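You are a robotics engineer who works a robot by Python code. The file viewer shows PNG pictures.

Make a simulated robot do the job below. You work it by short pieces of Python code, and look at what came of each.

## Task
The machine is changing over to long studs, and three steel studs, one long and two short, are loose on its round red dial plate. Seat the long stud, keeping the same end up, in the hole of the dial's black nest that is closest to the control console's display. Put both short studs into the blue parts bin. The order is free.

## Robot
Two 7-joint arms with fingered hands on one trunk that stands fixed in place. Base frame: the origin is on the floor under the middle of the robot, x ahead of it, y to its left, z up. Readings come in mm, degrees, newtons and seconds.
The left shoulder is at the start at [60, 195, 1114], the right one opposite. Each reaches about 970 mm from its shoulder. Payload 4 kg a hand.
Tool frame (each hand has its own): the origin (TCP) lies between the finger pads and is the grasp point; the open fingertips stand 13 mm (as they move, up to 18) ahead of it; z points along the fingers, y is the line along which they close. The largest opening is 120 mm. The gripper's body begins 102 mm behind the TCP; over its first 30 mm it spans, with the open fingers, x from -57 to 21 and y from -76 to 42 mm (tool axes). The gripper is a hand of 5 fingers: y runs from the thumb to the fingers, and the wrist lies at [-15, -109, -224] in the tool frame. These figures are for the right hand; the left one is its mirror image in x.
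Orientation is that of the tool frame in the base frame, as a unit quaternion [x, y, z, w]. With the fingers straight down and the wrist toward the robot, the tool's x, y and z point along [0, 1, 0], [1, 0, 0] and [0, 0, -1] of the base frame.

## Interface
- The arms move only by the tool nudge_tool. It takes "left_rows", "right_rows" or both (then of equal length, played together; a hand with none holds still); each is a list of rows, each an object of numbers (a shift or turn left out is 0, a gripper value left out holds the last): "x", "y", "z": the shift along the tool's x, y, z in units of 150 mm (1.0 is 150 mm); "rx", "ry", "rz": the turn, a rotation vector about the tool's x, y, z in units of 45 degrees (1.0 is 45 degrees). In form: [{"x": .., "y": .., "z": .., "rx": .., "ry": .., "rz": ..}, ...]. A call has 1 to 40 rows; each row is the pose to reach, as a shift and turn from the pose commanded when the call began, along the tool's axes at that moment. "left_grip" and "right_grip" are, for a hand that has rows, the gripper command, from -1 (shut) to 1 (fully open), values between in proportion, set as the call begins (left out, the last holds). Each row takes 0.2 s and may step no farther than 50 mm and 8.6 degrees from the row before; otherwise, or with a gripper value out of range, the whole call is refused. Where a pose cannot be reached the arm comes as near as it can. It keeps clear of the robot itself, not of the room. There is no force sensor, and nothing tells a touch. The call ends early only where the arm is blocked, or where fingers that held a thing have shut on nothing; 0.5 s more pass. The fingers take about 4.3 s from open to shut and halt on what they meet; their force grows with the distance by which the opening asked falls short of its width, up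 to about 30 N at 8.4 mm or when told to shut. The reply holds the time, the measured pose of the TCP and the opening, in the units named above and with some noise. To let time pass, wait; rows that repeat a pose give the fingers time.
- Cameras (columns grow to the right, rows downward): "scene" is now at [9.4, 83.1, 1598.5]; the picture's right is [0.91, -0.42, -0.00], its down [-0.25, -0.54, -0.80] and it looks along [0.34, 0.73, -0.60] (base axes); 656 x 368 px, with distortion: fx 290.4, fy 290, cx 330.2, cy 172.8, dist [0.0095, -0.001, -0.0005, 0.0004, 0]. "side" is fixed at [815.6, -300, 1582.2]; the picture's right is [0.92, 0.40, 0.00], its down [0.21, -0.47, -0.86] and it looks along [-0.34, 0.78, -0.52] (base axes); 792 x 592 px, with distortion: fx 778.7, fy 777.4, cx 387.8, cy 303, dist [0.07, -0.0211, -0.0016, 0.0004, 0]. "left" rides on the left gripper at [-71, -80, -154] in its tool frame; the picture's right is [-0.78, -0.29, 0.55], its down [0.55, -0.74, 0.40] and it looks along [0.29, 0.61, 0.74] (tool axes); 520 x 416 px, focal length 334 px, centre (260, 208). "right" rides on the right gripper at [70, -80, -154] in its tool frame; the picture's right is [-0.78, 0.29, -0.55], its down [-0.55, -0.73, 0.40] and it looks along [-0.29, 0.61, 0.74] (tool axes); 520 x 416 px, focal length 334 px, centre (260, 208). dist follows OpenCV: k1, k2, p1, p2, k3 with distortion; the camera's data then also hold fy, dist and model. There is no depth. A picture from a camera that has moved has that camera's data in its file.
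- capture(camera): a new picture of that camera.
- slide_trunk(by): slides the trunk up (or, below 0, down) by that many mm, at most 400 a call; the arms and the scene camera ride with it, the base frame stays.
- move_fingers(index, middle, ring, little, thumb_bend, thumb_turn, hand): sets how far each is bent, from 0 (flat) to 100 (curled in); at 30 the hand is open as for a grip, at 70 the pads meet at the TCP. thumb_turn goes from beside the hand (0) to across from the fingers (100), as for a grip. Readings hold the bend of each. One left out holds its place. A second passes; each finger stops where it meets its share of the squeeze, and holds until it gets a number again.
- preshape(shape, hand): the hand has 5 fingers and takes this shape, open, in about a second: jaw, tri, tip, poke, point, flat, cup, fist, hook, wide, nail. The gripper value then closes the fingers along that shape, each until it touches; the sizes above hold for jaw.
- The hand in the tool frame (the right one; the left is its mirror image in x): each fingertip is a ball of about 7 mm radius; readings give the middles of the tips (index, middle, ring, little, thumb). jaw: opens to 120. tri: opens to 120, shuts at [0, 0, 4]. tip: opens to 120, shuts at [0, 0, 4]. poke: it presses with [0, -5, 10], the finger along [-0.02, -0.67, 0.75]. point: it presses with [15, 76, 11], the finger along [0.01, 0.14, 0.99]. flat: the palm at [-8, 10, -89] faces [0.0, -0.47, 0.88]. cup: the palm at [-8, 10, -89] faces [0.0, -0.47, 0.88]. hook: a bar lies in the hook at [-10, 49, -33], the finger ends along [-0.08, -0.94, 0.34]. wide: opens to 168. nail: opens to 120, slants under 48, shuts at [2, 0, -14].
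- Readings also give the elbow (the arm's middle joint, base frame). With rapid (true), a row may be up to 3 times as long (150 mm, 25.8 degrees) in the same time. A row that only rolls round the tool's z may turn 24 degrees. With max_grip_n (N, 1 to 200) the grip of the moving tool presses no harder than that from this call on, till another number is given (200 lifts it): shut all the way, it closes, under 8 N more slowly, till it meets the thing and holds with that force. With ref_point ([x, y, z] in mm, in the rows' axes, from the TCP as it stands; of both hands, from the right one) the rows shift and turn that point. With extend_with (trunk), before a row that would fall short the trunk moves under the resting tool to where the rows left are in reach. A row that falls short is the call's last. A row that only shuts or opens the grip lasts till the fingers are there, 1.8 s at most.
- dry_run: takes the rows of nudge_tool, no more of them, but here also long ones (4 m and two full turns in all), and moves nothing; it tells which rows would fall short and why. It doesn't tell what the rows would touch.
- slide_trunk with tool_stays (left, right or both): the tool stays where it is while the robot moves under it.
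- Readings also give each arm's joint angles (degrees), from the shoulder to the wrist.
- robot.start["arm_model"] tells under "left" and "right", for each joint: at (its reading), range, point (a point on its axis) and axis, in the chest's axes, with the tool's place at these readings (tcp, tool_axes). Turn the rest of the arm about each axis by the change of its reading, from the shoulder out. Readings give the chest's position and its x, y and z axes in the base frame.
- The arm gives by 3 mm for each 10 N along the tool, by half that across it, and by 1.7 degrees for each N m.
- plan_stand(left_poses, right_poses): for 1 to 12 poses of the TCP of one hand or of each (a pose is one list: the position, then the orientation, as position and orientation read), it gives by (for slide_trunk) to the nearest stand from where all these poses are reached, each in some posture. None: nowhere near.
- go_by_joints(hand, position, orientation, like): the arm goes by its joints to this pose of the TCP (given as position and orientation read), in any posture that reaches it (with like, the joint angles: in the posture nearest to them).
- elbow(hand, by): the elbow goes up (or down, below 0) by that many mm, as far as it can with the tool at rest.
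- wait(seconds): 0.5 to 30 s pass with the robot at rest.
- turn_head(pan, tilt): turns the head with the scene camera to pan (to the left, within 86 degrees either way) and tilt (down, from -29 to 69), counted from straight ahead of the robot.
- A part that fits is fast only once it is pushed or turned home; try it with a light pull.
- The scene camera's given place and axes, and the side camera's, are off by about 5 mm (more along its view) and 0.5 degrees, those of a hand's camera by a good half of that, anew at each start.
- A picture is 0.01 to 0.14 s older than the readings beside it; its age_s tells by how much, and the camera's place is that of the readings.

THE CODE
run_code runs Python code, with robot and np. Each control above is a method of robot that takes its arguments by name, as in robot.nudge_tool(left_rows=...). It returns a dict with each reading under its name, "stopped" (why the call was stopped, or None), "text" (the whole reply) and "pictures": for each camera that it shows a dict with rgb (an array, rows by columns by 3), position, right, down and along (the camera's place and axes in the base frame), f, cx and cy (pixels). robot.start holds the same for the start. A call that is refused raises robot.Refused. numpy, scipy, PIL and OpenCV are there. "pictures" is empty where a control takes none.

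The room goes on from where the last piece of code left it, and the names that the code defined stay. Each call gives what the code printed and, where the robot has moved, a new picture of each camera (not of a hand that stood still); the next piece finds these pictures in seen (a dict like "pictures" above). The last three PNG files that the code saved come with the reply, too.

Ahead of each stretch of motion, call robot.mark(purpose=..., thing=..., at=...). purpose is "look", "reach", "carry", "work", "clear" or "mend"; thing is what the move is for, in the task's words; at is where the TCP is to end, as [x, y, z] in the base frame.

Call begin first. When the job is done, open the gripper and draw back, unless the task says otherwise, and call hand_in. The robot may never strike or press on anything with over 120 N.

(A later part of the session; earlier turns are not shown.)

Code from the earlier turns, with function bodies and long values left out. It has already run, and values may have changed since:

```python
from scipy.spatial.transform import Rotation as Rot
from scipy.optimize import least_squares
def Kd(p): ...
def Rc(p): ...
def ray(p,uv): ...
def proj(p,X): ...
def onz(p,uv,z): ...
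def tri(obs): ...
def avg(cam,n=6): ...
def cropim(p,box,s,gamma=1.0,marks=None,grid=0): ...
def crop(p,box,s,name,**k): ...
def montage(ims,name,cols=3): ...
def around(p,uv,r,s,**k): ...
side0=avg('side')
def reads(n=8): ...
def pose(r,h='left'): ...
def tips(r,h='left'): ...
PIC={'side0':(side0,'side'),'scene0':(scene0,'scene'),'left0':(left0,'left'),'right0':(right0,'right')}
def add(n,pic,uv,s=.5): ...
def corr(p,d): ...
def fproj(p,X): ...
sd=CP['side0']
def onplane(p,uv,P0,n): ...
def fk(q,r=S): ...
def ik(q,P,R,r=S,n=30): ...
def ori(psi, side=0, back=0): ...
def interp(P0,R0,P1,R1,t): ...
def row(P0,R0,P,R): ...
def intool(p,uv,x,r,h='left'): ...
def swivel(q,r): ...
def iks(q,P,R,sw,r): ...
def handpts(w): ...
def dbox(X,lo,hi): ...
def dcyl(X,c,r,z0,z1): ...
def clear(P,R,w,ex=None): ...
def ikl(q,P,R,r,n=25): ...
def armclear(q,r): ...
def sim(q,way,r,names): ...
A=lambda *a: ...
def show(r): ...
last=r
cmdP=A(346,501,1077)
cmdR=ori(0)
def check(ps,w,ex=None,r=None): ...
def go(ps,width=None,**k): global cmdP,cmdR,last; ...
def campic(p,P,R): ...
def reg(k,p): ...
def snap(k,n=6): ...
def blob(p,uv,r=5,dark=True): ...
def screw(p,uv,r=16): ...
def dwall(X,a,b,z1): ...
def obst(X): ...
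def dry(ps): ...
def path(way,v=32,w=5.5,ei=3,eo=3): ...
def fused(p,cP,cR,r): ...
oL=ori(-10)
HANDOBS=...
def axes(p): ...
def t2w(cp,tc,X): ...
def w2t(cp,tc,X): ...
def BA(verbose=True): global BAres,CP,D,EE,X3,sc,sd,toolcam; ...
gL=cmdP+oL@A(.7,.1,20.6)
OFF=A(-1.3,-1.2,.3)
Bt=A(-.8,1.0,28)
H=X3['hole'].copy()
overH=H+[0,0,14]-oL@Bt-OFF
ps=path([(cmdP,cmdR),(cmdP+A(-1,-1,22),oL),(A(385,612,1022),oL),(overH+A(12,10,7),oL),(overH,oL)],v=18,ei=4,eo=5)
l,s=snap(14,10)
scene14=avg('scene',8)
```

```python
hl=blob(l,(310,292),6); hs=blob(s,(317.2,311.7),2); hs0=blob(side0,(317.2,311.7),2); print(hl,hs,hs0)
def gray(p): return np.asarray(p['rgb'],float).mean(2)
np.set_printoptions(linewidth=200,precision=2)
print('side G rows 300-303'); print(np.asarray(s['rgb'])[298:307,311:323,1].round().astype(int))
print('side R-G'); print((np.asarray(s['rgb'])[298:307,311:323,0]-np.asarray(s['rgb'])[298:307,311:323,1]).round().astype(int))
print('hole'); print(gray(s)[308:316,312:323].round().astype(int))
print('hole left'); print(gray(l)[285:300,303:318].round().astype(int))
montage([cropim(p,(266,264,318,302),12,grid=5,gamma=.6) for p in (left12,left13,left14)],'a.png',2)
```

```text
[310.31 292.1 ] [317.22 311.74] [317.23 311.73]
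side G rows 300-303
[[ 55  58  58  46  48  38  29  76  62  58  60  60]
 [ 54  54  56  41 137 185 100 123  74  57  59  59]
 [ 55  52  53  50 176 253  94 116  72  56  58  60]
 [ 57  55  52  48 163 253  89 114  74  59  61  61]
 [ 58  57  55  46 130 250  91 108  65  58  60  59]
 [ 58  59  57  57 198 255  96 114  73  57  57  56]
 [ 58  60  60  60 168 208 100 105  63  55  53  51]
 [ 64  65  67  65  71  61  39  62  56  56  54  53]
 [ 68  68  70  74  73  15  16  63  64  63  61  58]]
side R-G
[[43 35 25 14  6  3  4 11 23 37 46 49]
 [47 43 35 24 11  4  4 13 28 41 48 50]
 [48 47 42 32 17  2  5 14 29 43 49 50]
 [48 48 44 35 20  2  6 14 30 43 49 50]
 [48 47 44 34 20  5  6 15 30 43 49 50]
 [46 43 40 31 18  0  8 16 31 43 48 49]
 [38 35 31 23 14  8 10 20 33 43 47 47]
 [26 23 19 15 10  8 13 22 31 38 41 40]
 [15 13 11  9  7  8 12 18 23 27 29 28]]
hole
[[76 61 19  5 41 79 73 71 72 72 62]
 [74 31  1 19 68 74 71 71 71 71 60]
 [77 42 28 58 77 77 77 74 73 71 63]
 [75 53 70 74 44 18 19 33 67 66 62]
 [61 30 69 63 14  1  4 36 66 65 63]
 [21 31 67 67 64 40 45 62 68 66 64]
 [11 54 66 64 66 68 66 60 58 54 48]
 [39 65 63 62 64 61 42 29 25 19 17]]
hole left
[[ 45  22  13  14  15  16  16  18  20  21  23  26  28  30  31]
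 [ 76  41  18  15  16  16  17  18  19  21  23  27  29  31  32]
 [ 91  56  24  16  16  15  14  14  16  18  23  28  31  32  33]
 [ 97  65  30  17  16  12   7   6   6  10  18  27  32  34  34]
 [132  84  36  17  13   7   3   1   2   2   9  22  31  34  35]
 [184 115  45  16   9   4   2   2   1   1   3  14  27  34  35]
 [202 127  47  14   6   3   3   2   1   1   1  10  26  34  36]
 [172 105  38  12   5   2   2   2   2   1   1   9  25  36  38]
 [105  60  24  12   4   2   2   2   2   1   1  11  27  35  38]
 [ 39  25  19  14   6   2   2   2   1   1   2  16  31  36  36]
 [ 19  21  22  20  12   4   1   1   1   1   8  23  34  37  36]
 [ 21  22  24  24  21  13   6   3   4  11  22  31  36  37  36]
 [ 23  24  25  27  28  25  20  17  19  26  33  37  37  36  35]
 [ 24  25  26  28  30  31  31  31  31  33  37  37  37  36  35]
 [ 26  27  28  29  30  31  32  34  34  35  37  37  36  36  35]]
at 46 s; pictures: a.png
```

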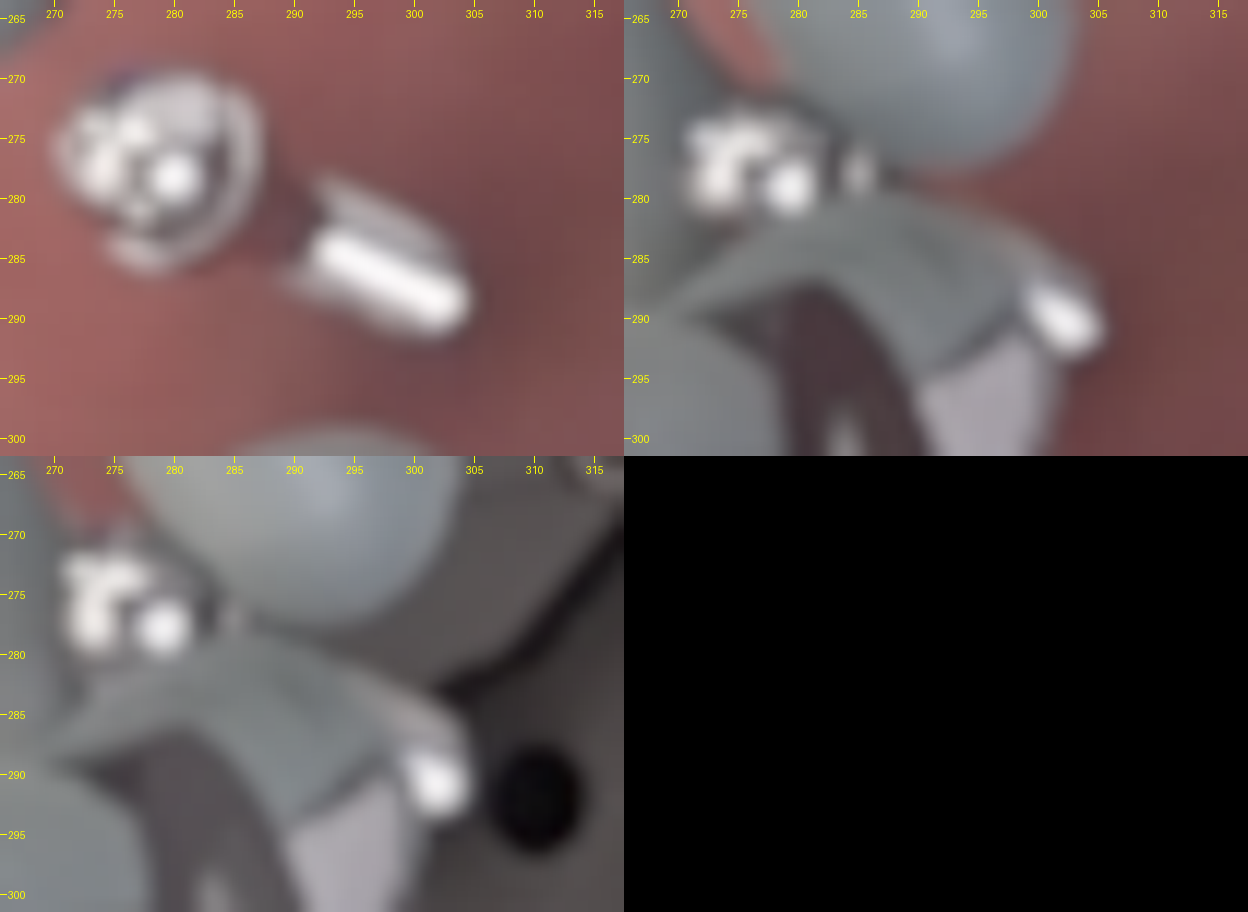

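```python
add('hole','left14',(310.35,292.25),.25); add('hole','side0',(317.25,311.75),.25)
add('Lhead','left12',(276.8,276.2),.4);add('Lbase','left12',(299.8,286.8),.4)
for n in ['sc3']:
    pr=fproj(l,X3[n]); uv=screw(l,pr); print(n,pr,uv); add(n,'left14',uv)
HANDOBS+=[('left12',A(0,-21,3.6),(391.1,292.2),.5),('left12',A(-8.8,20.2,4.8),(411,303.2),.5)]
montage([around(l,fproj(l,X3[n]),12,13,grid=5,marks=fproj(l,X3[n])) for n in ['washer','green','yellow','dTL','dTR','dBR']],'a.png')
BA(['hole','Lbase','Lhead'])
c14=CP['left14']
Hm,e=tri([(c14,(310.35,292.25)),(sd,(317.25,311.75))]); print('hole',Hm,e,w2t(c14,toolcam,Hm))
Bm,e=tri([(c14,(299.9,288.7)),(sd,(316.6,303.5))]); print('bottom',Bm,e,w2t(c14,toolcam,Bm),'rel',Bm-Hm)
o,v=ray(c14,(276,275.4)); Ln=X3['Lhead'][2]-X3['Lbase'][2]
b=(o-Bm)@v; t=-b-np.sqrt(b*b-((o-Bm)@(o-Bm)-Ln**2)); Tm=o+t*v; print('ball',Tm,w2t(c14,toolcam,Tm),'tilt',np.degrees((Tm-Bm)[:2]/Ln))
s14=corr(scene14,D['scene']); print(fproj(s14,np.array([Hm,Bm,Tm])),blob(scene14,(359,199),2),blob(scene14,(360,186),2,False))
print('left12 upright in tool',w2t(CP['left12'],toolcam,X3['Lhead']),w2t(CP['left12'],toolcam,X3['Lbase']))
```

```text
sc3 [176.21 386.09] [176.62 385.6 ]
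side [-1.75 -3.8  -1.26 -0.23 -0.16  0.05] +- [1.92 2.01 2.29 0.1  0.09 0.11]
scene [1.84 0.54 5.38 0.47 0.34 0.33] +- [2.4  2.79 2.06 0.19 0.16 0.13]
left [-4.    0.39 -4.87 -0.18 -0.01 -0.07] +- [0.48 0.52 0.64 0.12 0.12 0.09]
hole [321.04 560.82 969.94] +- [0.45 0.57 0.65] [0.1, 0.2, 0.0, 0.1]
Lbase [425.9  644.07 950.23] +- [0.51 0.56 0.61] [0.3, 0.2, 0.7, 0.4, 0.2]
Lhead [425.89 644.09 978.63] +- [0.51 0.56 0.67] [0.1, 0.1, 0.3, 0.2]
hand [[-0.3, -0.4], [0.4, -0.0], [0.1, 0.2], [-0.3, 0.3], [0.0, 0.4], [0.6, -0.1], [-0.4, 0.1], [0.5, 0.6], [0.3, -0.4], [-0.1, -0.1], [-0.4, -0.2], [0.1, 0.0], [-0.3, -0.1]]
tool [[1.0, 0.1], [-0.3, -0.2], [0.1, 0.5], [0.3, -0.7], [-0.6, -0.6], [-1.2, 0.7]]
cost 29.63221187616471
left0 true-cmd [-0.27  0.39 -0.78] true-read [ 0.33 -0.71 -0.98]
left1 true-cmd [-0.7  -0.1   0.51] true-read [-1.    1.    0.61]
left2 true-cmd [-1.39  0.53  1.34] true-read [ 0.33 -0.13  0.42]
left3 true-cmd [-1.41 -0.91  2.07] true-read [ 0.69 -0.05  0.6 ]
left7 true-cmd [-1.53 -0.31  2.08] true-read [-0.39  0.52 -0.49]
left10 true-cmd [-0.68 -1.78  0.47] true-read [-0.08  1.52  0.87]
left11 true-cmd [-1.26 -1.75 -0.07] true-read [-1.5  -0.93  0.14]
left12 true-cmd [-0.95 -1.42 -0.03] true-read [ 0.34 -0.12 -0.62]
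left13 true-cmd [-1.32 -1.24  0.02] true-read [ 0.07  0.06 -0.47]
left14 true-cmd [-1.31 -1.05 -0.07] true-read [-0.71  0.37  0.42]
hole [320.98 560.76 969.92] [0.08668514028015845, 0.08668514028016146] [-1.12  0.92 41.8 ]
bottom [320.51 561.36 984.04] [0.24857175385684133, 0.24857175385700636] [-0.6   0.34 27.68] rel [-0.47  0.6  14.12]
ball [ 322.17  561.21 1012.38] [-0.41  1.98 -0.66] tilt [ 3.35 -0.31]
[[359.02 199.16]
 [359.06 194.89]
 [360.32 186.05]] [359.85 198.13] [360.   186.47]
left12 upright in tool [-0.23  2.03  0.55] [-0.28  2.09 28.95]
at 46 s; pictures: a.png
```

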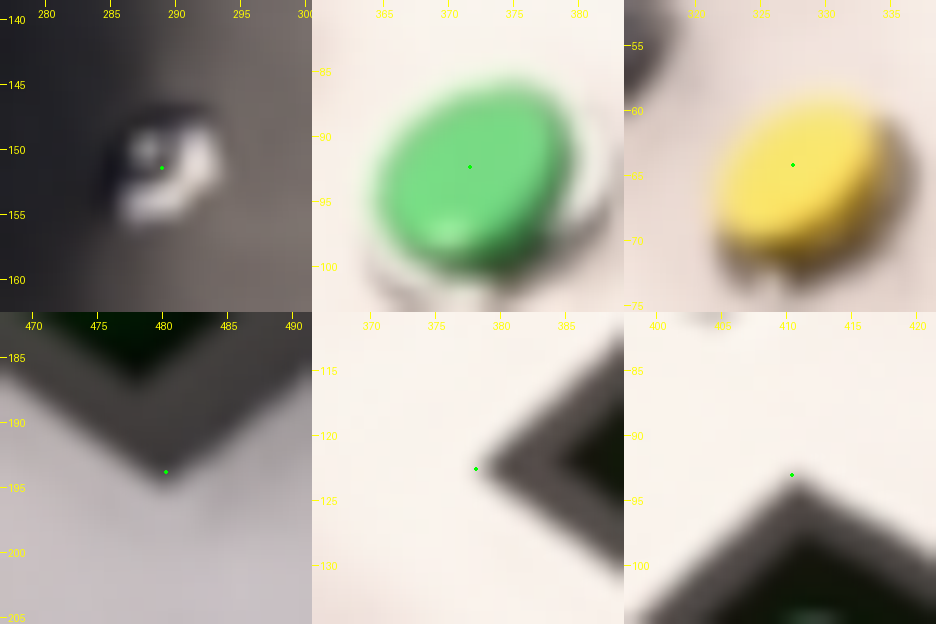

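```python
def shiftrot(dB,Bt,rv):
    R=Rot.from_rotvec(np.radians(rv)).as_matrix()@cmdR
    return cmdP+cmdR@Bt+dB-R@Bt,R
Bt=w2t(c14,toolcam,Bm)
tgt=shiftrot(Hm+[0,0,2.5]-Bm,Bt,A(-.3,-3.3,0))
r=go(path([(cmdP,cmdR),tgt],v=4,w=1.2,ei=2,eo=3))
l,s=snap(15,10); scene15=avg('scene',6)
montage([cropim(p,(266,264,318,302),12,grid=5,gamma=.55) for p in (left14,left15)]+[cropim(p,(304,296,330,318),21,grid=5,gamma=.6) for p in (side14,side15)],'a.png',2)
print(np.asarray(s['rgb'])[303:315,311:323,1].round().astype(int))
crop(l,(255,240,365,350),9,'b.png',grid=5,gamma=.6,marks=fproj(l,H))
```

```text
stopped None
time 47.6
left_position [321.6, 561.3, 1000.3]
left_orientation [0.767, 0.642, 0.018, 0.02]
left_grip_width 0.0
left_bend [70.0, 70.0, 100.0, 100.0, 70.0, 100.0]
left_fingertips [[-9.8, 6.0, 4.9], [9.8, 5.7, 4.3], [24.0, -7.9, -76.3], [37.0, -7.8, -82.3], [0.5, -7.8, 4.9]]
left_joint angles [36.1, -12.0, -14.6, 102.0, 24.1, 58.0, -75.7]
left_elbow [26.9, 301.6, 1320.8]
chest position [0.3, 1.2, 985.1]
cmd [ 320.49  562.56 1000.12] diff [ 1.11 -1.26  0.18] [-0.13  0.25 -0.14]
[[ 61  69  51  64  78  71  69  77  65  31  59  57]
 [ 57  64  63  49  41  56  42  40  42  42  56  52]
 [ 60  65  70  59  41  90  59  75  98  62  56  55]
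 [ 65  66  70  69  57 190 108  84  96  55  54  59]
 [ 67  69  74  61  39 213 137 104 110  56  58  56]
 [ 67  70  56  14  14 143 121  97 120  57  54  53]
 [ 66  67  27   0  27 166 145  94 116  61  60  49]
 [ 64  67  35  20  46 133 138 100 121  64  50  49]
 [ 63  65  44  57  56  44  79  93  80  47  44  46]
 [ 64  47  24  59  50   8   5  10  23  43  46  47]
 [ 56  14  24  56  55  50  25  24  35  46  47  47]
 [ 20   8  45  52  52  51  48  41  35  35  42  39]]
at 48 s; pictures: scene, left, side, a.png, b.png
```

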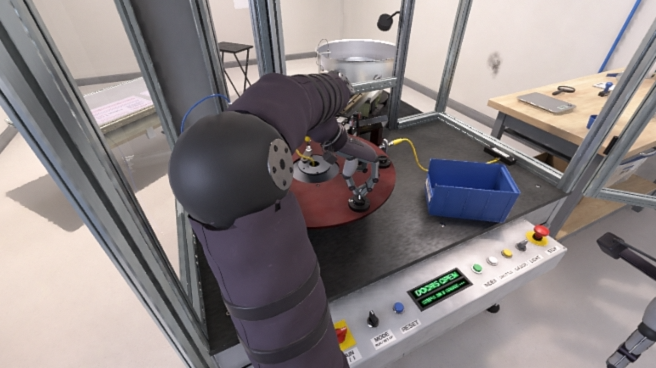

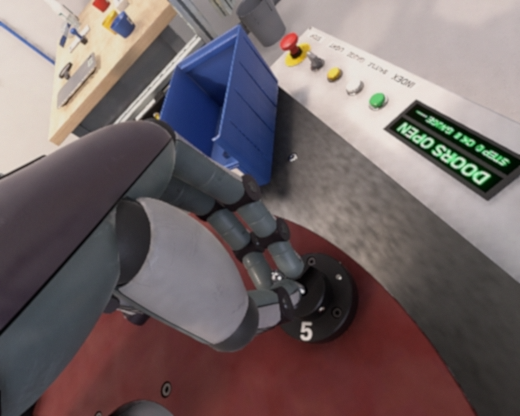

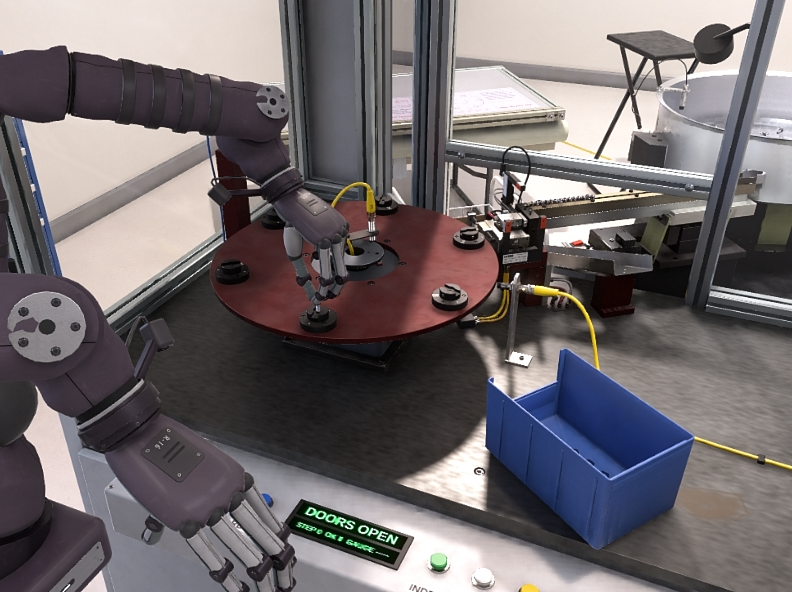

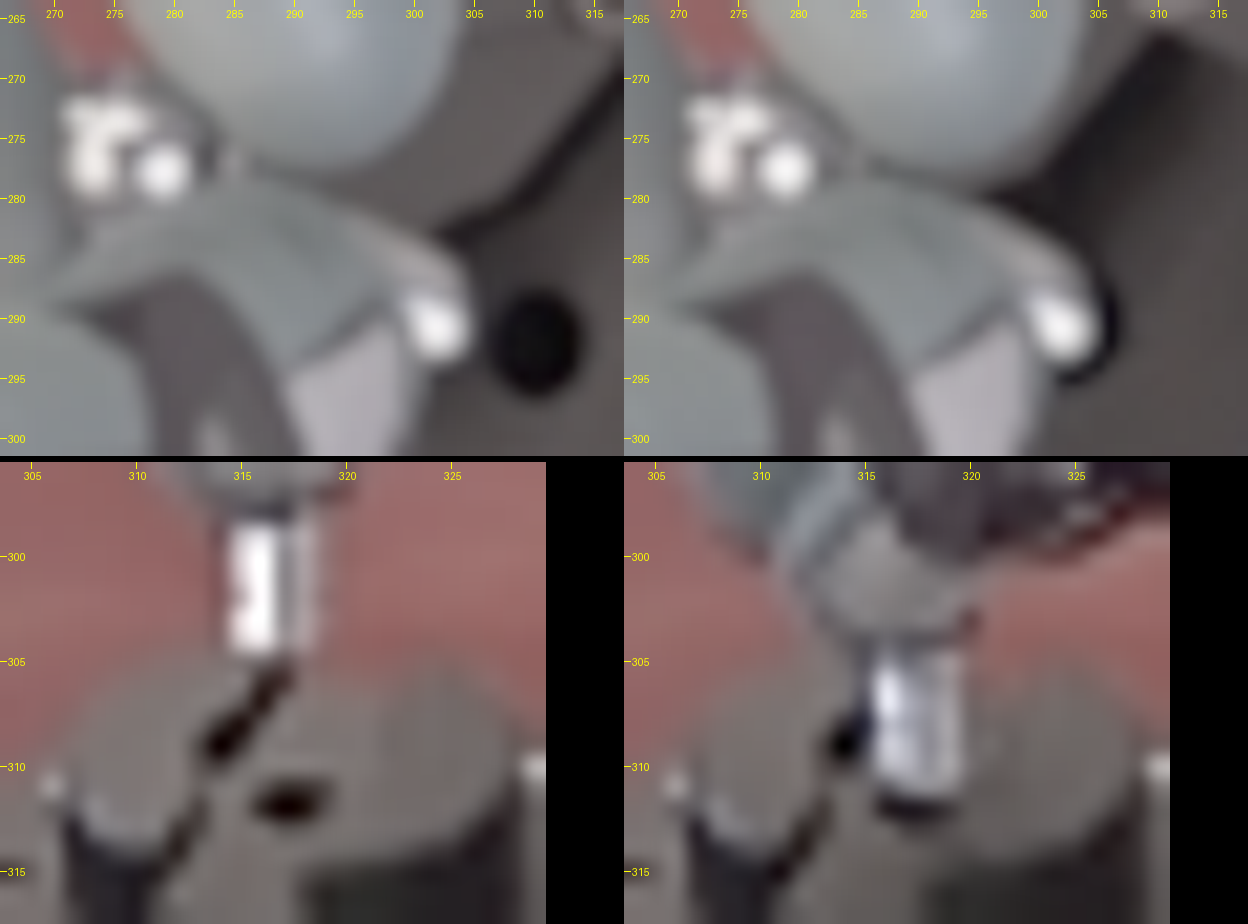

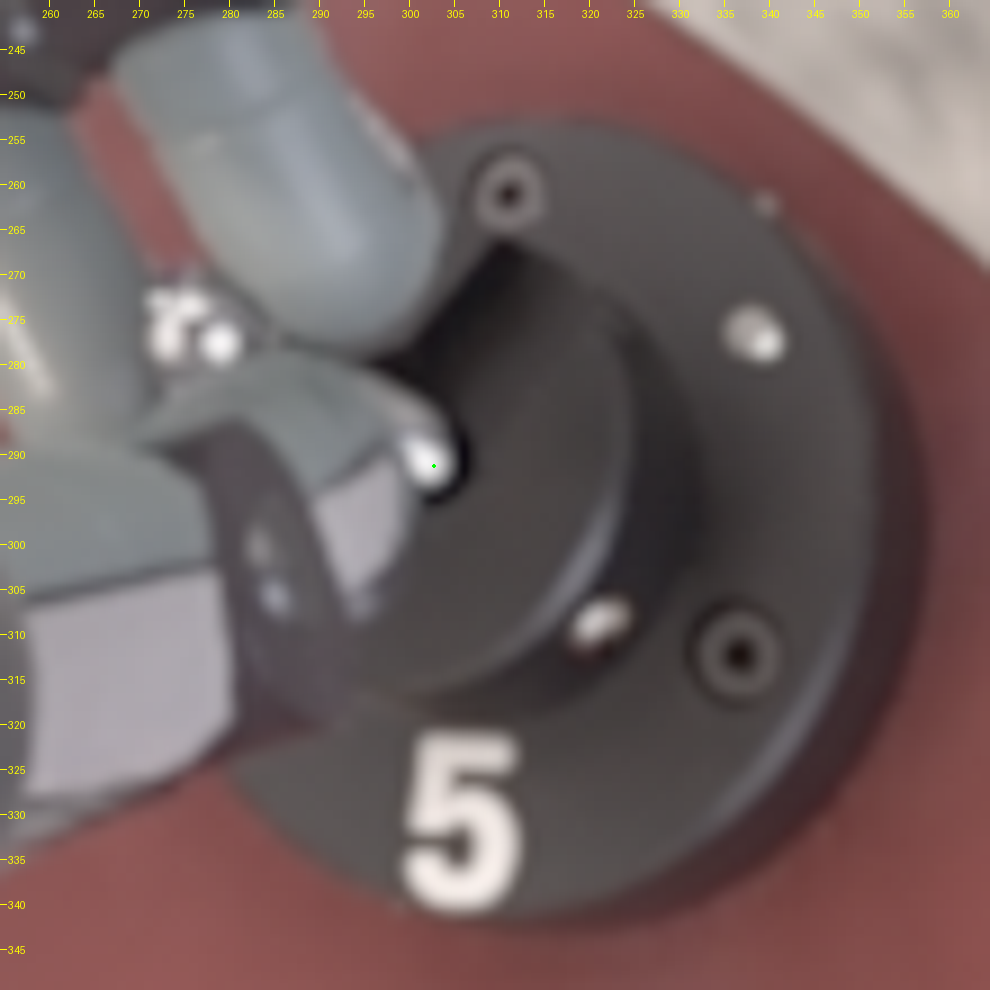

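```python
F14=[blob(left14,(317,263),2),blob(left14,(343.5,312.5),2),blob(left14,(313.5,330),12,False),screw(left14,(176.6,385.6))]
FZ=[961,961,961,950.3]
FX=np.array([onz(c14,uv,z) for uv,z in zip(F14,FZ)]); print(F14,FX)
def locate(k):
    p=globals()['left%s'%k]; c0=corr(PIC['left%s'%k][0],D['left']+EE['left14']); pr=fproj(c0,FX)
    uv=np.array([blob(p,blob(p,pr[0],2),2),blob(p,blob(p,pr[1],2),2),blob(p,pr[2],12,False),screw(p,pr[3])])
    so=least_squares(lambda d:np.r_[((fproj(corr(c0,d),FX)-uv)/.15).ravel(),d/A(1,1,1,.1,.1,.1)],np.zeros(6)); c=corr(c0,so.x)
    print('fit',so.x,(fproj(c,FX)-uv).round(2).tolist()); return c
c15=locate(15); print('hole px',fproj(c15,Hm),'tcp-cmd',t2w(c15,toolcam,np.zeros(3))-cmdP)
print('by in-hand place',t2w(c15,toolcam,Bt)-Hm)
B2,e=tri([(c15,(299.9,288.7)),(sd,(317.5,310.3))]); print('by triangulation',B2-Hm,e)
Tt=w2t(c14,toolcam,Tm); print('tilt',np.degrees((t2w(c15,toolcam,Tt)-t2w(c15,toolcam,Bt))[:2]/Ln))
```

```text
[array([316.92, 262.77]), array([343.47, 312.6 ]), array([314.05, 331.83]), array([176.62, 385.6 ])] [[338.93 547.41 961.  ]
 [300.61 552.37 961.  ]
 [302.74 575.58 961.  ]
 [342.11 703.12 950.3 ]]
fit [ 0.11  0.28 -0.16  0.02  0.02 -0.01] [[-0.05, -0.05], [0.01, -0.03], [0.02, 0.1], [0.02, -0.03]]
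hole px [302.87 290.7 ] tcp-cmd [-0.63 -1.    0.3 ]
by in-hand place [ 0.57 -0.04  2.86]
by triangulation [0.66 0.02 2.79] [0.19709102368639161, 0.1970910236865962]
tilt [0.29 0.19]
at 48 s; pictures: none, as the robot has not moved
```

```python
b=cmdP.copy()
robot.mark(purpose='carry',thing='long stud',at=[float(v) for v in b+A(-.6,0,-14)])
r=go([(b+A(-.6,0,-1),cmdR),(b+A(-.6,0,-2.2),cmdR),(b+A(-.6,0,-3.4),cmdR),(b+A(-.6,0,-4.6),cmdR),(b+A(-.6,0,-5.8),cmdR)])
l,s=snap(16,10)
montage([cropim(p,(266,264,318,302),12,grid=5,gamma=.55) for p in (left15,left16)]+[cropim(p,(304,296,330,318),21,grid=5,gamma=.6) for p in (side15,side16)],'a.png',2)
c16=locate(16); print('hole px',fproj(c16,Hm),'tcp-cmd',t2w(c16,toolcam,np.zeros(3))-cmdP,'bottom if unmoved',t2w(c16,toolcam,Bt)-Hm)
print([blob(p,(279,277.6),3,False) for p in (left14,left15,left16)])
```

```text
stopped None
time 48.9
left_position [320.0, 562.1, 996.9]
left_orientation [0.766, 0.642, 0.018, 0.02]
left_grip_width 0.0
left_bend [70.0, 71.0, 100.0, 100.0, 71.0, 100.0]
left_fingertips [[-9.8, 6.0, 4.9], [8.5, 5.4, 4.2], [24.0, -7.9, -76.3], [37.0, -7.8, -82.3], [0.0, -6.8, 2.6]]
left_joint angles [36.1, -11.9, -15.0, 102.3, 24.5, 57.6, -76.3]
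left_elbow [26.9, 301.7, 1318.7]
chest position [0.4, 1.6, 984.2]
cmd [319.89 562.56 994.32] diff [ 0.11 -0.46  2.58] [-0.13  0.25 -0.07]
fit [-0.04 -0.32 -0.37  0.05 -0.02  0.01] [[-0.16, 0.01], [0.09, -0.08], [0.07, 0.13], [-0.02, -0.07]]
hole px [299.8  288.13] tcp-cmd [-0.86 -0.89  2.66] bottom if unmoved [-0.23  0.1  -0.57]
[array([279.11, 277.84]), array([278.98, 277.62]), array([277.43, 275.93])]
at 49 s; pictures: scene, left, side, a.png
```

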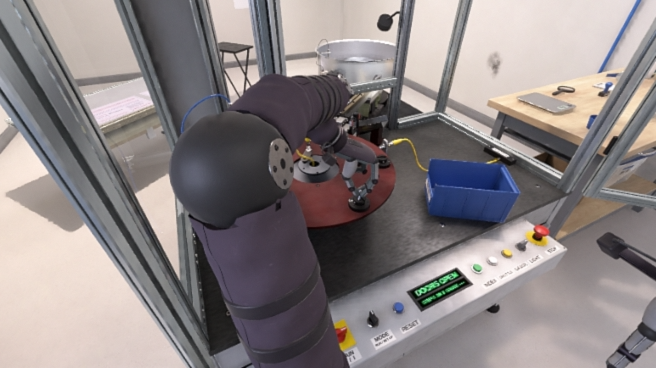

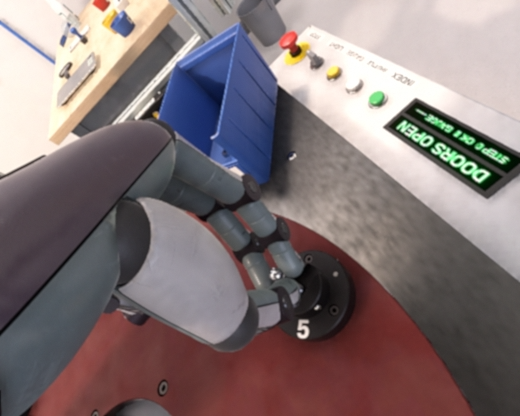

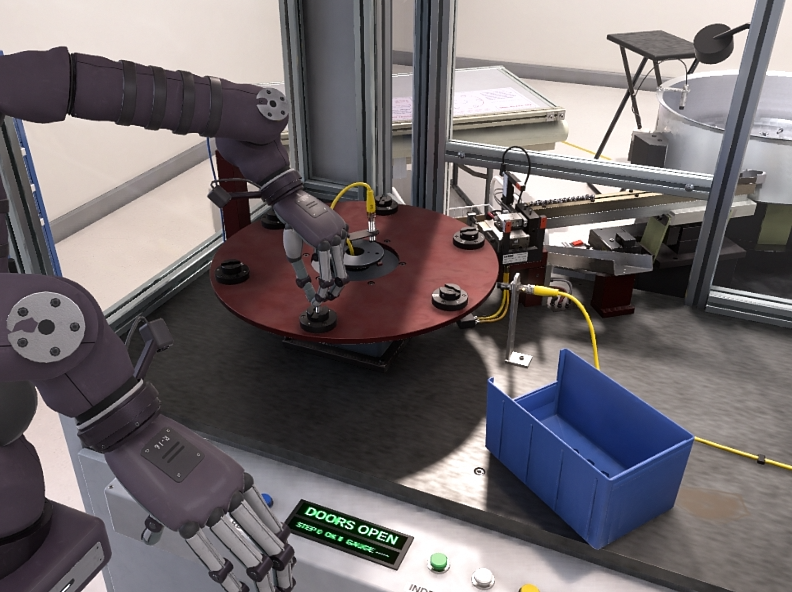

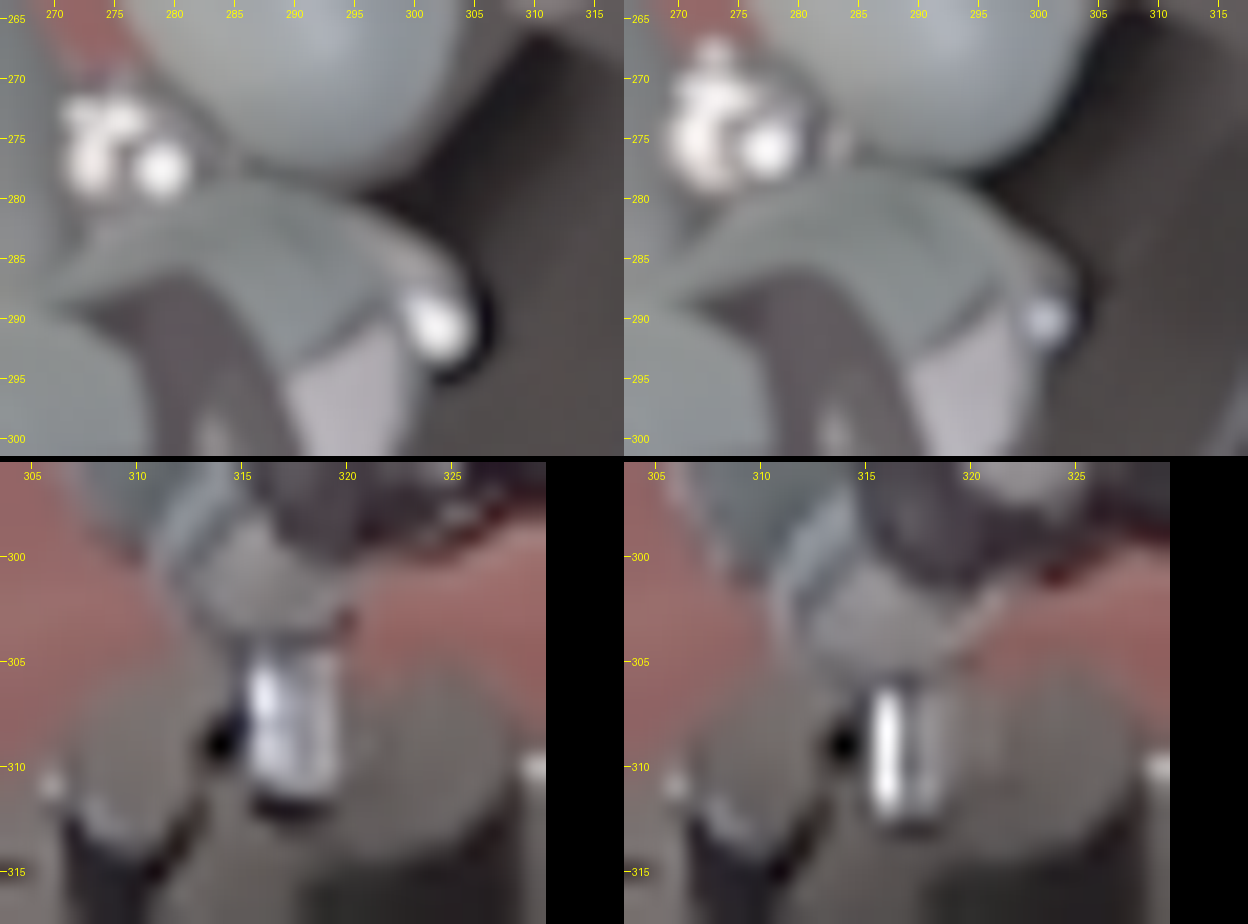

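```python
l16=avg('left',24); s16=avg('side',16)
print('   ',np.arange(295,309)); 
for v in range(280,297): print(v,gray(l16)[v,295:309].round().astype(int))
print('   ',np.arange(312,323))
for v in range(305,316): print(v,gray(s16)[v,312:323].round().astype(int))
th=np.linspace(0,2*np.pi,24,endpoint=False); ring=Hm+3.25*np.c_[np.cos(th),np.sin(th),0*th]
montage([cropim(p,(290,278,318,300),22,grid=5,gamma=.45,marks=fproj(c,ring)) for p,c in ((left14,c14),(left15,c15),(l16,c16))]+[cropim(l16,(290,278,318,300),22,grid=5,gamma=.45)],'a.png',2)
montage([cropim(p,(308,302,326,318),30,grid=5,gamma=.5,marks=m) for p,m in ((side14,fproj(sd,ring)),(s16,fproj(sd,ring)),(side15,None),(s16,None))],'b.png',2)
for uv in [(298.6,287.9),(299,288.3),(299,287.5)]: print(uv,onz(c16,uv,Hm[2])-Hm)
print('J hand',fproj(c16,Hm+np.eye(3))-fproj(c16,Hm),'J side',fproj(sd,Hm+np.eye(3))-fproj(sd,Hm))
```

```text
[295 296 297 298 299 300 301 302 303 304 305 306 307 308]
280 [37 16  6  7  8 10 11 13 15 16 18 19 20 21]
281 [65 42 20  8  8  9 12 14 16 18 18 19 20 22]
282 [83 69 45 23 11  9 11 14 17 18 19 20 21 23]
283 [86 84 69 48 31 18 10 12 16 19 19 19 22 24]
284 [83 85 83 71 55 40 24 12 13 17 18 20 23 25]
285 [82 82 85 82 71 59 43 26 12 12 16 20 24 25]
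286 [81 77 81 85 77 64 52 39 20  9 14 18 23 23]
287 [76 68 74 84 81 64 49 40 23  8 11 16 21 23]
288 [65 60 71 82 85 76 59 40 21  7 11 18 23 23]
289 [ 56  67  81  82  95 112 103  66  25   6  15  24  25  24]
290 [ 64  88  98  86 105 141 138  90  33   7  17  25  26  24]
291 [ 92 110 112  90  98 125 120  76  26  11  20  25  26  25]
292 [118 124 117  93  82  84  70  40  16  19  24  26  26  25]
293 [127 126 118  97  76  57  34  17  18  24  27  27  26  25]
294 [126 124 118 101  77  51  26  18  22  26  27  26  26  26]
295 [125 124 119 103  79  48  24  23  26  27  27  27  27  27]
296 [125 124 119  99  76  46  24  24  26  27  27  27  27  27]
    [312 313 314 315 316 317 318 319 320 321 322]
305 [74 64 68 77 80 73 75 61 51 64 66]
306 [68 66 54 56 60 38 59 65 62 65 64]
307 [ 67  73  56  38 181  65  90  81  67  68  61]
308 [ 66  52  19  40 250  87 103  80  66  66  56]
309 [ 62  26   0  38 248  77 100  77  66  66  52]
310 [ 61  33  18  49 235  65  94  74  56  58  51]
311 [ 57  40  50  59 242  86 107  59  46  44  42]
312 [ 38  22  51  42 120  67  69  38  42  45  46]
313 [12 23 51 46 37 20 20 34 45 45 44]
314 [ 7 40 49 47 40 40 38 37 36 41 39]
315 [28 48 45 43 40 38 33 23 19 19 17]
(298.6, 287.9) [0.66 0.59 0.  ]
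(299, 288.3) [0.27 0.5  0.  ]
(299, 287.5) [0.69 0.23 0.  ]
J hand [[-0.76 -1.24]
 [-1.2   1.  ]
 [-0.77 -0.43]] J side [[ 0.59  0.14]
 [ 0.32 -0.33]
 [-0.03 -0.57]]
at 49 s; pictures: a.png, b.png
```

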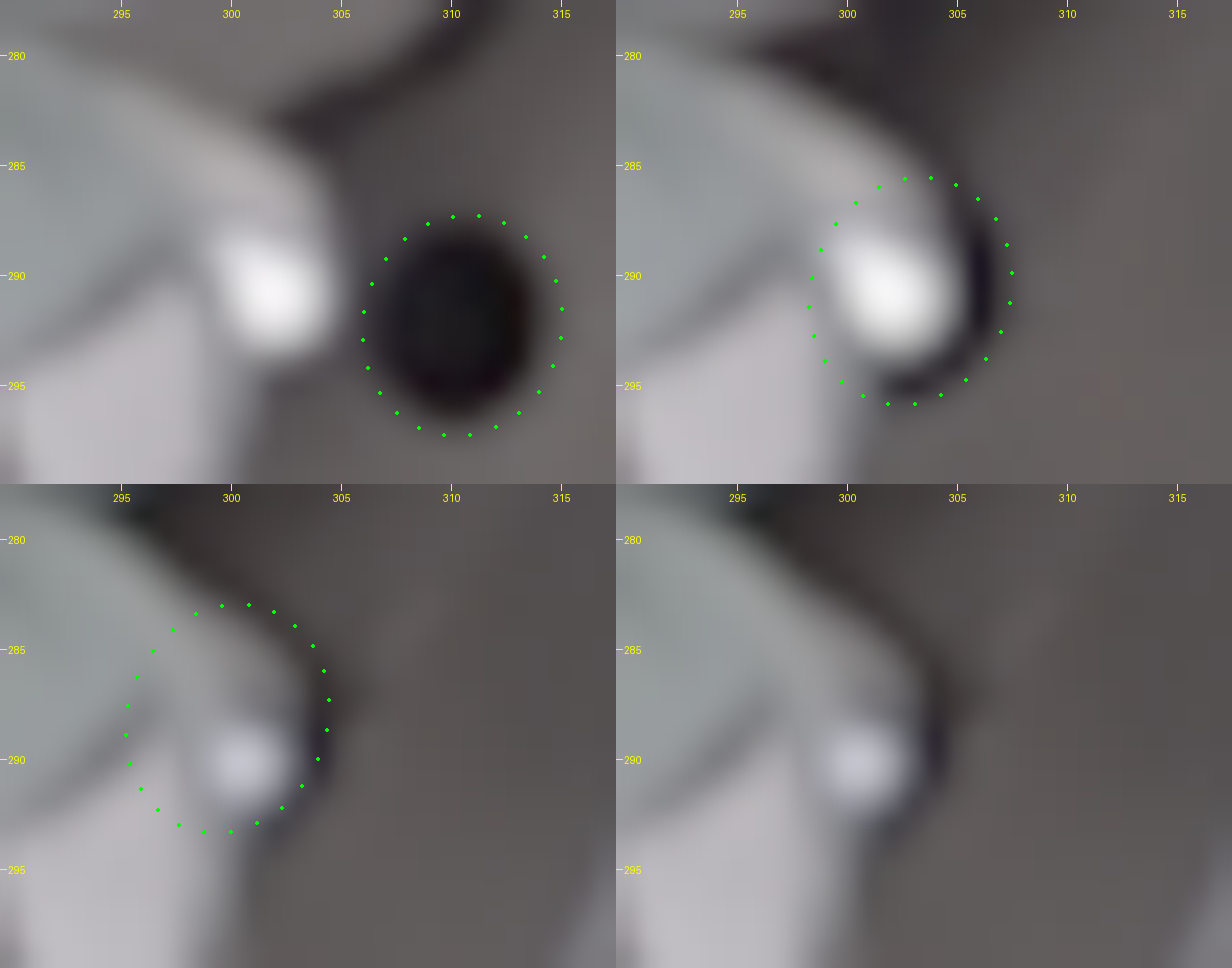

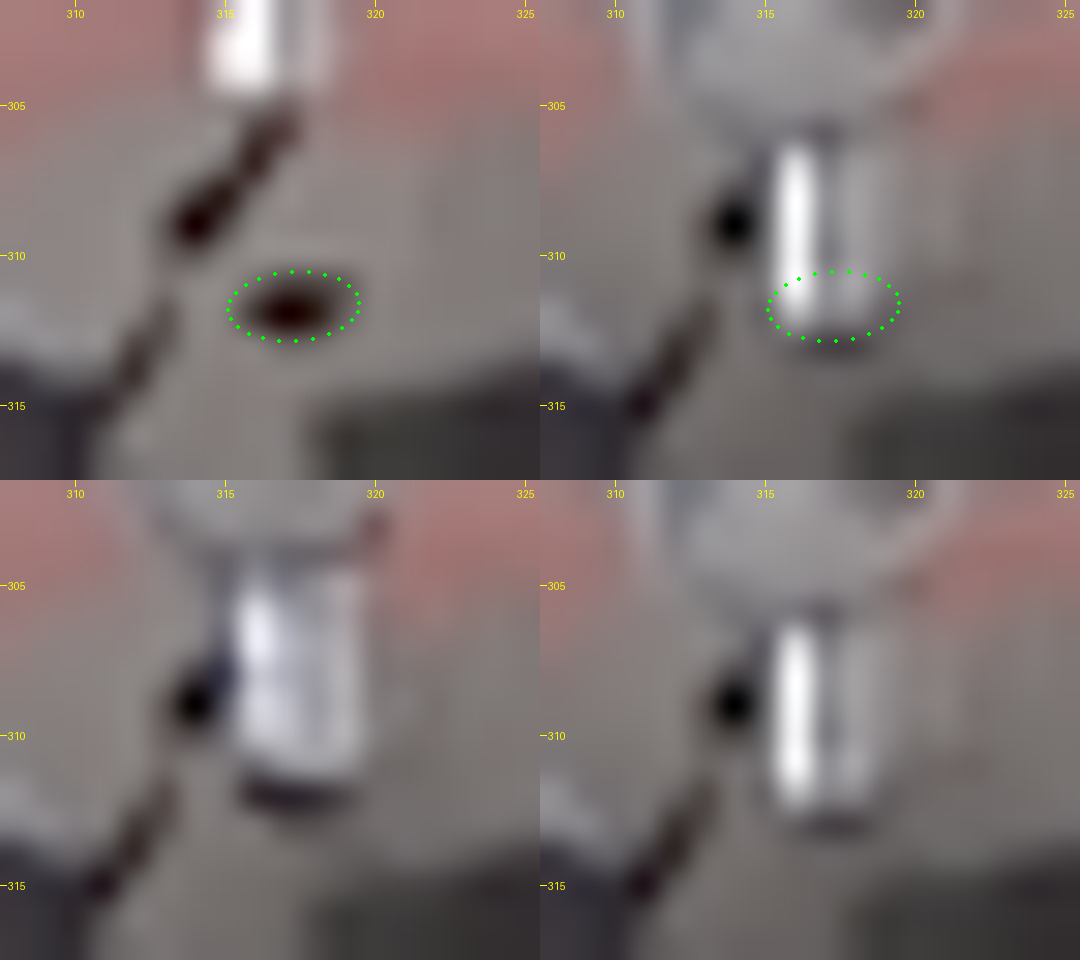

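```python
b=cmdP.copy()
robot.mark(purpose='mend',thing='long stud',at=[float(v) for v in b+A(-.3,-.45,4.6)])
r=go([(b+A(0,0,2.5),cmdR),(b+A(0,0,4.4),cmdR),(b+A(-.3,-.45,4.6),cmdR)])
l,s=snap(17,16)
c17=locate(17); print('hole px',fproj(c17,Hm),'tcp-cmd',t2w(c17,toolcam,np.zeros(3))-cmdP,'bottom if unmoved',t2w(c17,toolcam,Bt)-Hm)
print([blob(p,(278,277),4,False) for p in (left14,left15,left16,left17)],[blob(p,(301.5,290.5),3,False) for p in (left14,left15,left16,left17)])
montage([cropim(p,(290,278,318,300),20,grid=5,gamma=.45,marks=fproj(c,ring)) for p,c in ((left15,c15),(left17,c17))]+[cropim(left17,(266,264,318,302),11,grid=5,gamma=.55),cropim(side17,(308,302,326,318),28,grid=5,gamma=.5,marks=fproj(sd,ring))],'a.png',2)
print('   ',np.arange(312,323))
for v in range(305,316): print(v,gray(s)[v,312:323].round().astype(int))
```

```text
stopped None
time 49.8
left_position [318.6, 561.2, 998.5]
left_orientation [0.765, 0.644, 0.017, 0.019]
left_grip_width 0.0
left_bend [70.0, 71.0, 100.0, 100.0, 71.0, 100.0]
left_fingertips [[-9.8, 6.0, 4.9], [9.1, 5.0, 5.2], [24.0, -7.9, -76.3], [37.0, -7.8, -82.3], [0.0, -6.8, 2.6]]
left_joint angles [36.1, -12.1, -14.8, 102.2, 24.1, 57.9, -75.9]
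left_elbow [23.3, 302.1, 1320.3]
chest position [0.5, 1.9, 984.0]
cmd [319.59 562.11 998.92] diff [-0.99 -0.91 -0.42] [-0.12  0.41  0.18]
fit [-0.5  -0.09 -0.1   0.1   0.02  0.08] [[-0.06, -0.08], [0.02, 0.0], [0.03, 0.14], [-0.0, -0.1]]
hole px [300.97 288.77] tcp-cmd [-0.9  -0.59  0.25] bottom if unmoved [-0.6  -0.08  1.62]
[array([276.59, 276.1 ]), array([276.99, 276.14]), array([277.35, 275.86]), array([277.16, 275.3 ])] [array([301.82, 290.72]), array([301.79, 290.66]), array([300.26, 290.1 ]), array([300.77, 290.4 ])]
    [312 313 314 315 316 317 318 319 320 321 322]
305 [70 58 43 36 42 41 64 66 67 67 66]
306 [ 71  66  50  88 183  83 117  87  66  66  65]
307 [ 71  76  56  66 252  93 130  90  66  69  63]
308 [ 72  56  16  65 254  83 119  88  65  66  58]
309 [ 68  28   0  38 249  62 102  90  67  65  54]
310 [ 68  36  17  50 251  74  94  83  57  58  53]
311 [ 66  44  51  58 203  82  89  47  46  48  47]
312 [47 23 53 41 34  9 17 22 48 49 49]
313 [15 24 52 51 38 20 24 39 49 50 49]
314 [ 7 42 50 49 44 43 40 38 37 44 42]
315 [30 50 46 44 42 39 33 22 20 20 18]
at 50 s; pictures: scene, side, a.png
```

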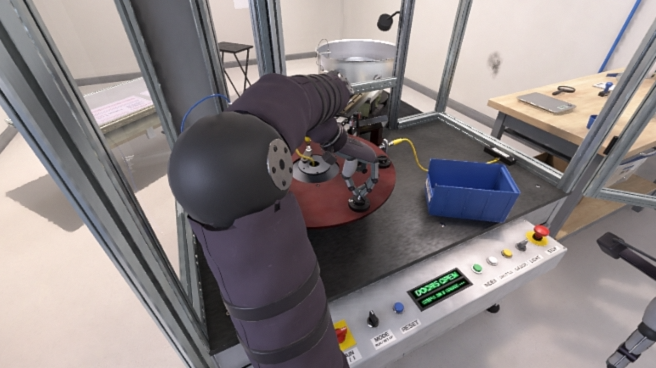

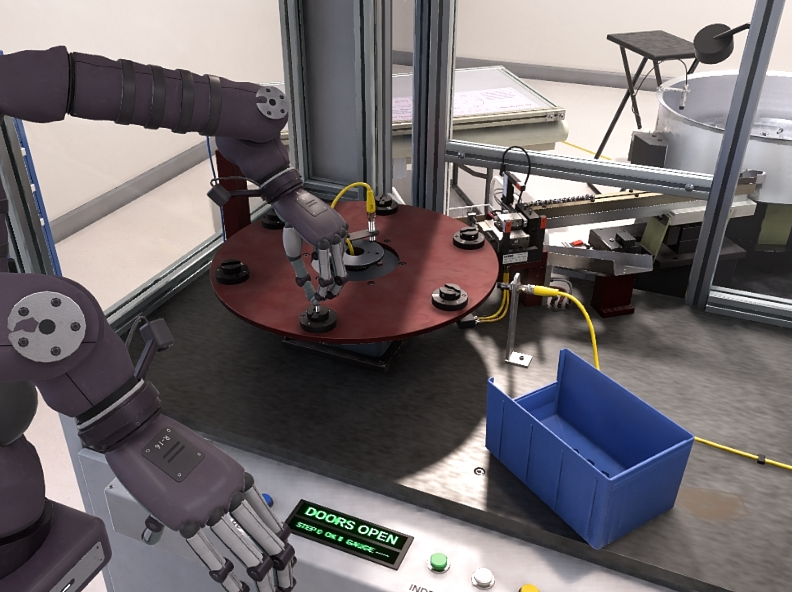

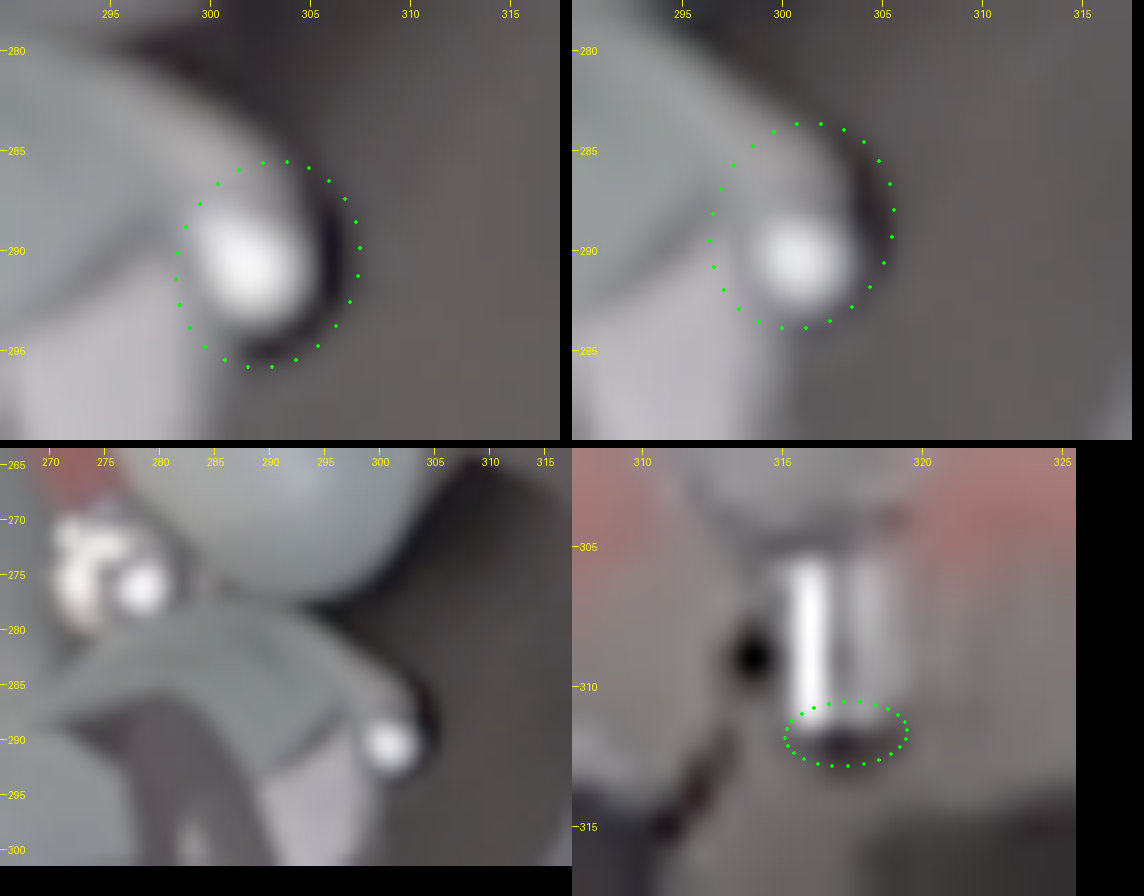

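```python
from scipy.ndimage import gaussian_filter, map_coordinates
def lin(p,ch=1): return (np.asarray(p['rgb'],float)[...,ch]/255)**2.2
# hole size and blur from the free view
SS=6
def grid(box): 
    u=box[0]-.5+(np.arange((box[2]-box[0])*SS)+.5)/SS; v=box[1]-.5+(np.arange((box[3]-box[1])*SS)+.5)/SS; return np.meshgrid(u,v)
def down(a,sig): a=gaussian_filter(a,sig*SS,mode='nearest'); return a.reshape(a.shape[0]//SS,SS,-1,SS).mean((1,3))
def Jh(c,X): return (fproj(c,X+np.eye(3))-fproj(c,X))
sm=lambda d:np.clip(.5+d/.15,0,1)
box=(302,283,320,302);U,V=grid(box);Ji=np.linalg.inv(Jh(c14,Hm)[:2]); uu,vv=np.meshgrid(np.arange(box[0],box[2]),np.arange(box[1],box[3]))
for gam in (1.,2.2):
    obs=gray(left14)[box[1]:box[3],box[0]:box[2]]; msk=(np.hypot(uu-310.3,vv-292.2)<7.5)&(uu>=307)&(vv>=285)
    def f(x):
        d=np.stack([U-x[0],V-x[1]],-1)@Ji; m=sm(x[2]-np.linalg.norm(d,axis=-1)); bg=np.maximum(x[4]+x[5]*(U-310)+x[6]*(V-292),1)
        return (down(bg**gam*(1-m)+1.5**gam*m,x[3])**(1/gam)-obs)[msk]
    so=least_squares(f,[310.3,292.2,3.2,.6,27,1,1]); print('hole',gam,so.x,np.sqrt(np.mean(so.fun**2)))
# profiles across the shank
def prof(p,c0,d,back):
    n=A(-d[1],d[0]); t=np.arange(-8,8.1,.5); g=np.asarray(p['rgb'],float)[...,1]
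    return np.mean([map_coordinates(g,((c0-b*d)[:,None]+n[:,None]*t)[::-1],order=3) for b in back],0)
print(np.arange(-8,8.1,.5))
for nm,p,c0,ball in [('12',left12,A(299.8,286.8),A(276.8,276.2)),('14',left14,A(299.9,288.7),A(276,275.4)),('15',left15,A(299.9,288.7),A(276,275.4)),('16',l16,A(298.6,288.1),A(274.4,273.7)),('17',left17,A(298.95,288.4),A(275.2,274))]:
    d=(c0-ball)/np.linalg.norm(c0-ball); print(nm,prof(p,c0,d,[0,1,2]).round().astype(int))
print('radial, to the end arc; r=',np.arange(2,7.1,.5))
for nm,p,c0 in [('12',left12,A(299.8,286.8)),('14',left14,A(299.9,288.7)),('15',left15,A(299.9,288.7)),('16',l16,A(298.6,288.1)),('17',left17,A(298.95,288.4))]:
    g=np.asarray(p['rgb'],float)[...,1]; out=[]
    for a in (-60,-40,-20,0,20,40,60,75):
        rr=np.arange(2.5,7.1,.1); y=map_coordinates(g,[c0[1]+rr*np.sin(np.radians(a)),c0[0]+rr*np.cos(np.radians(a))],order=3); out.append(round(float(rr[np.argmin(np.gradient(y))]),1))
    print(nm,out)
print('expected for r=3',[round(3/float(np.linalg.norm(A(np.cos(np.radians(a)),np.sin(np.radians(a)))@np.linalg.inv(Jh(c17,Hm)[:2]))),1) for a in (-60,-40,-20,0,20,40,60,75)])
```

```text
hole 1.0 [310.36 292.2    3.09   0.64  25.87   1.49   1.02] 1.308062830596844
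hole 2.2 [310.39 292.23   3.34   0.5   25.82   1.49   1.03] 1.2786680220702593
[-8.  -7.5 -7.  -6.5 -6.  -5.5 -5.  -4.5 -4.  -3.5 -3.  -2.5 -2.  -1.5 -1.  -0.5  0.   0.5  1.   1.5  2.   2.5  3.   3.5  4.   4.5  5.   5.5  6.   6.5  7.   7.5  8. ]
12 [ 34  34  34  33  35  42  56  75  94 107 112 112 118 137 169 204 230 242 238 219 191 159 130 107  87  69  53  42  37  36  36  36  35]
14 [ 26  23  21  18  19  27  43  63  83  99 108 109 105 103 104 107 108 103  92  80  73  74  82  93 101 107 112 116 119 122 123 125 125]
15 [  6   6   6   5   8  16  31  50  70  87  98 102 102 101 104 108 109 104  92  80  72  73  81  92 101 107 111 116 119 122 124 125 126]
16 [ 13  13  12  10   9  11  18  31  45  57  66  73  77  80  82  81  79  75  73  73  77  82  87  92  97 102 108 112 115 117 119 120 121]
17 [ 16  16  15  13  13  18  29  44  60  73  82  86  88  89  88  87  85  82  80  79  81  87  93  99 105 109 114 117 119 119 120 120 121]
radial, to the end arc; r= [2.  2.5 3.  3.5 4.  4.5 5.  5.5 6.  6.5 7. ]
12 [4.3, 2.5, 2.5, 4.0, 4.7, 4.7, 4.5, 4.0]
14 [4.5, 4.5, 4.4, 4.3, 4.7, 5.1, 5.1, 4.8]
15 [4.3, 4.3, 2.5, 4.1, 4.7, 5.1, 5.1, 4.6]
16 [4.4, 4.5, 4.6, 2.9, 4.2, 4.5, 4.3, 3.9]
17 [4.4, 4.4, 4.5, 4.1, 4.4, 4.7, 4.6, 4.1]
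expected for r=3 [4.8, 4.7, 4.4, 4.2, 4.1, 4.2, 4.4, 4.5]
at 50 s; pictures: none, as the robot has not moved
```

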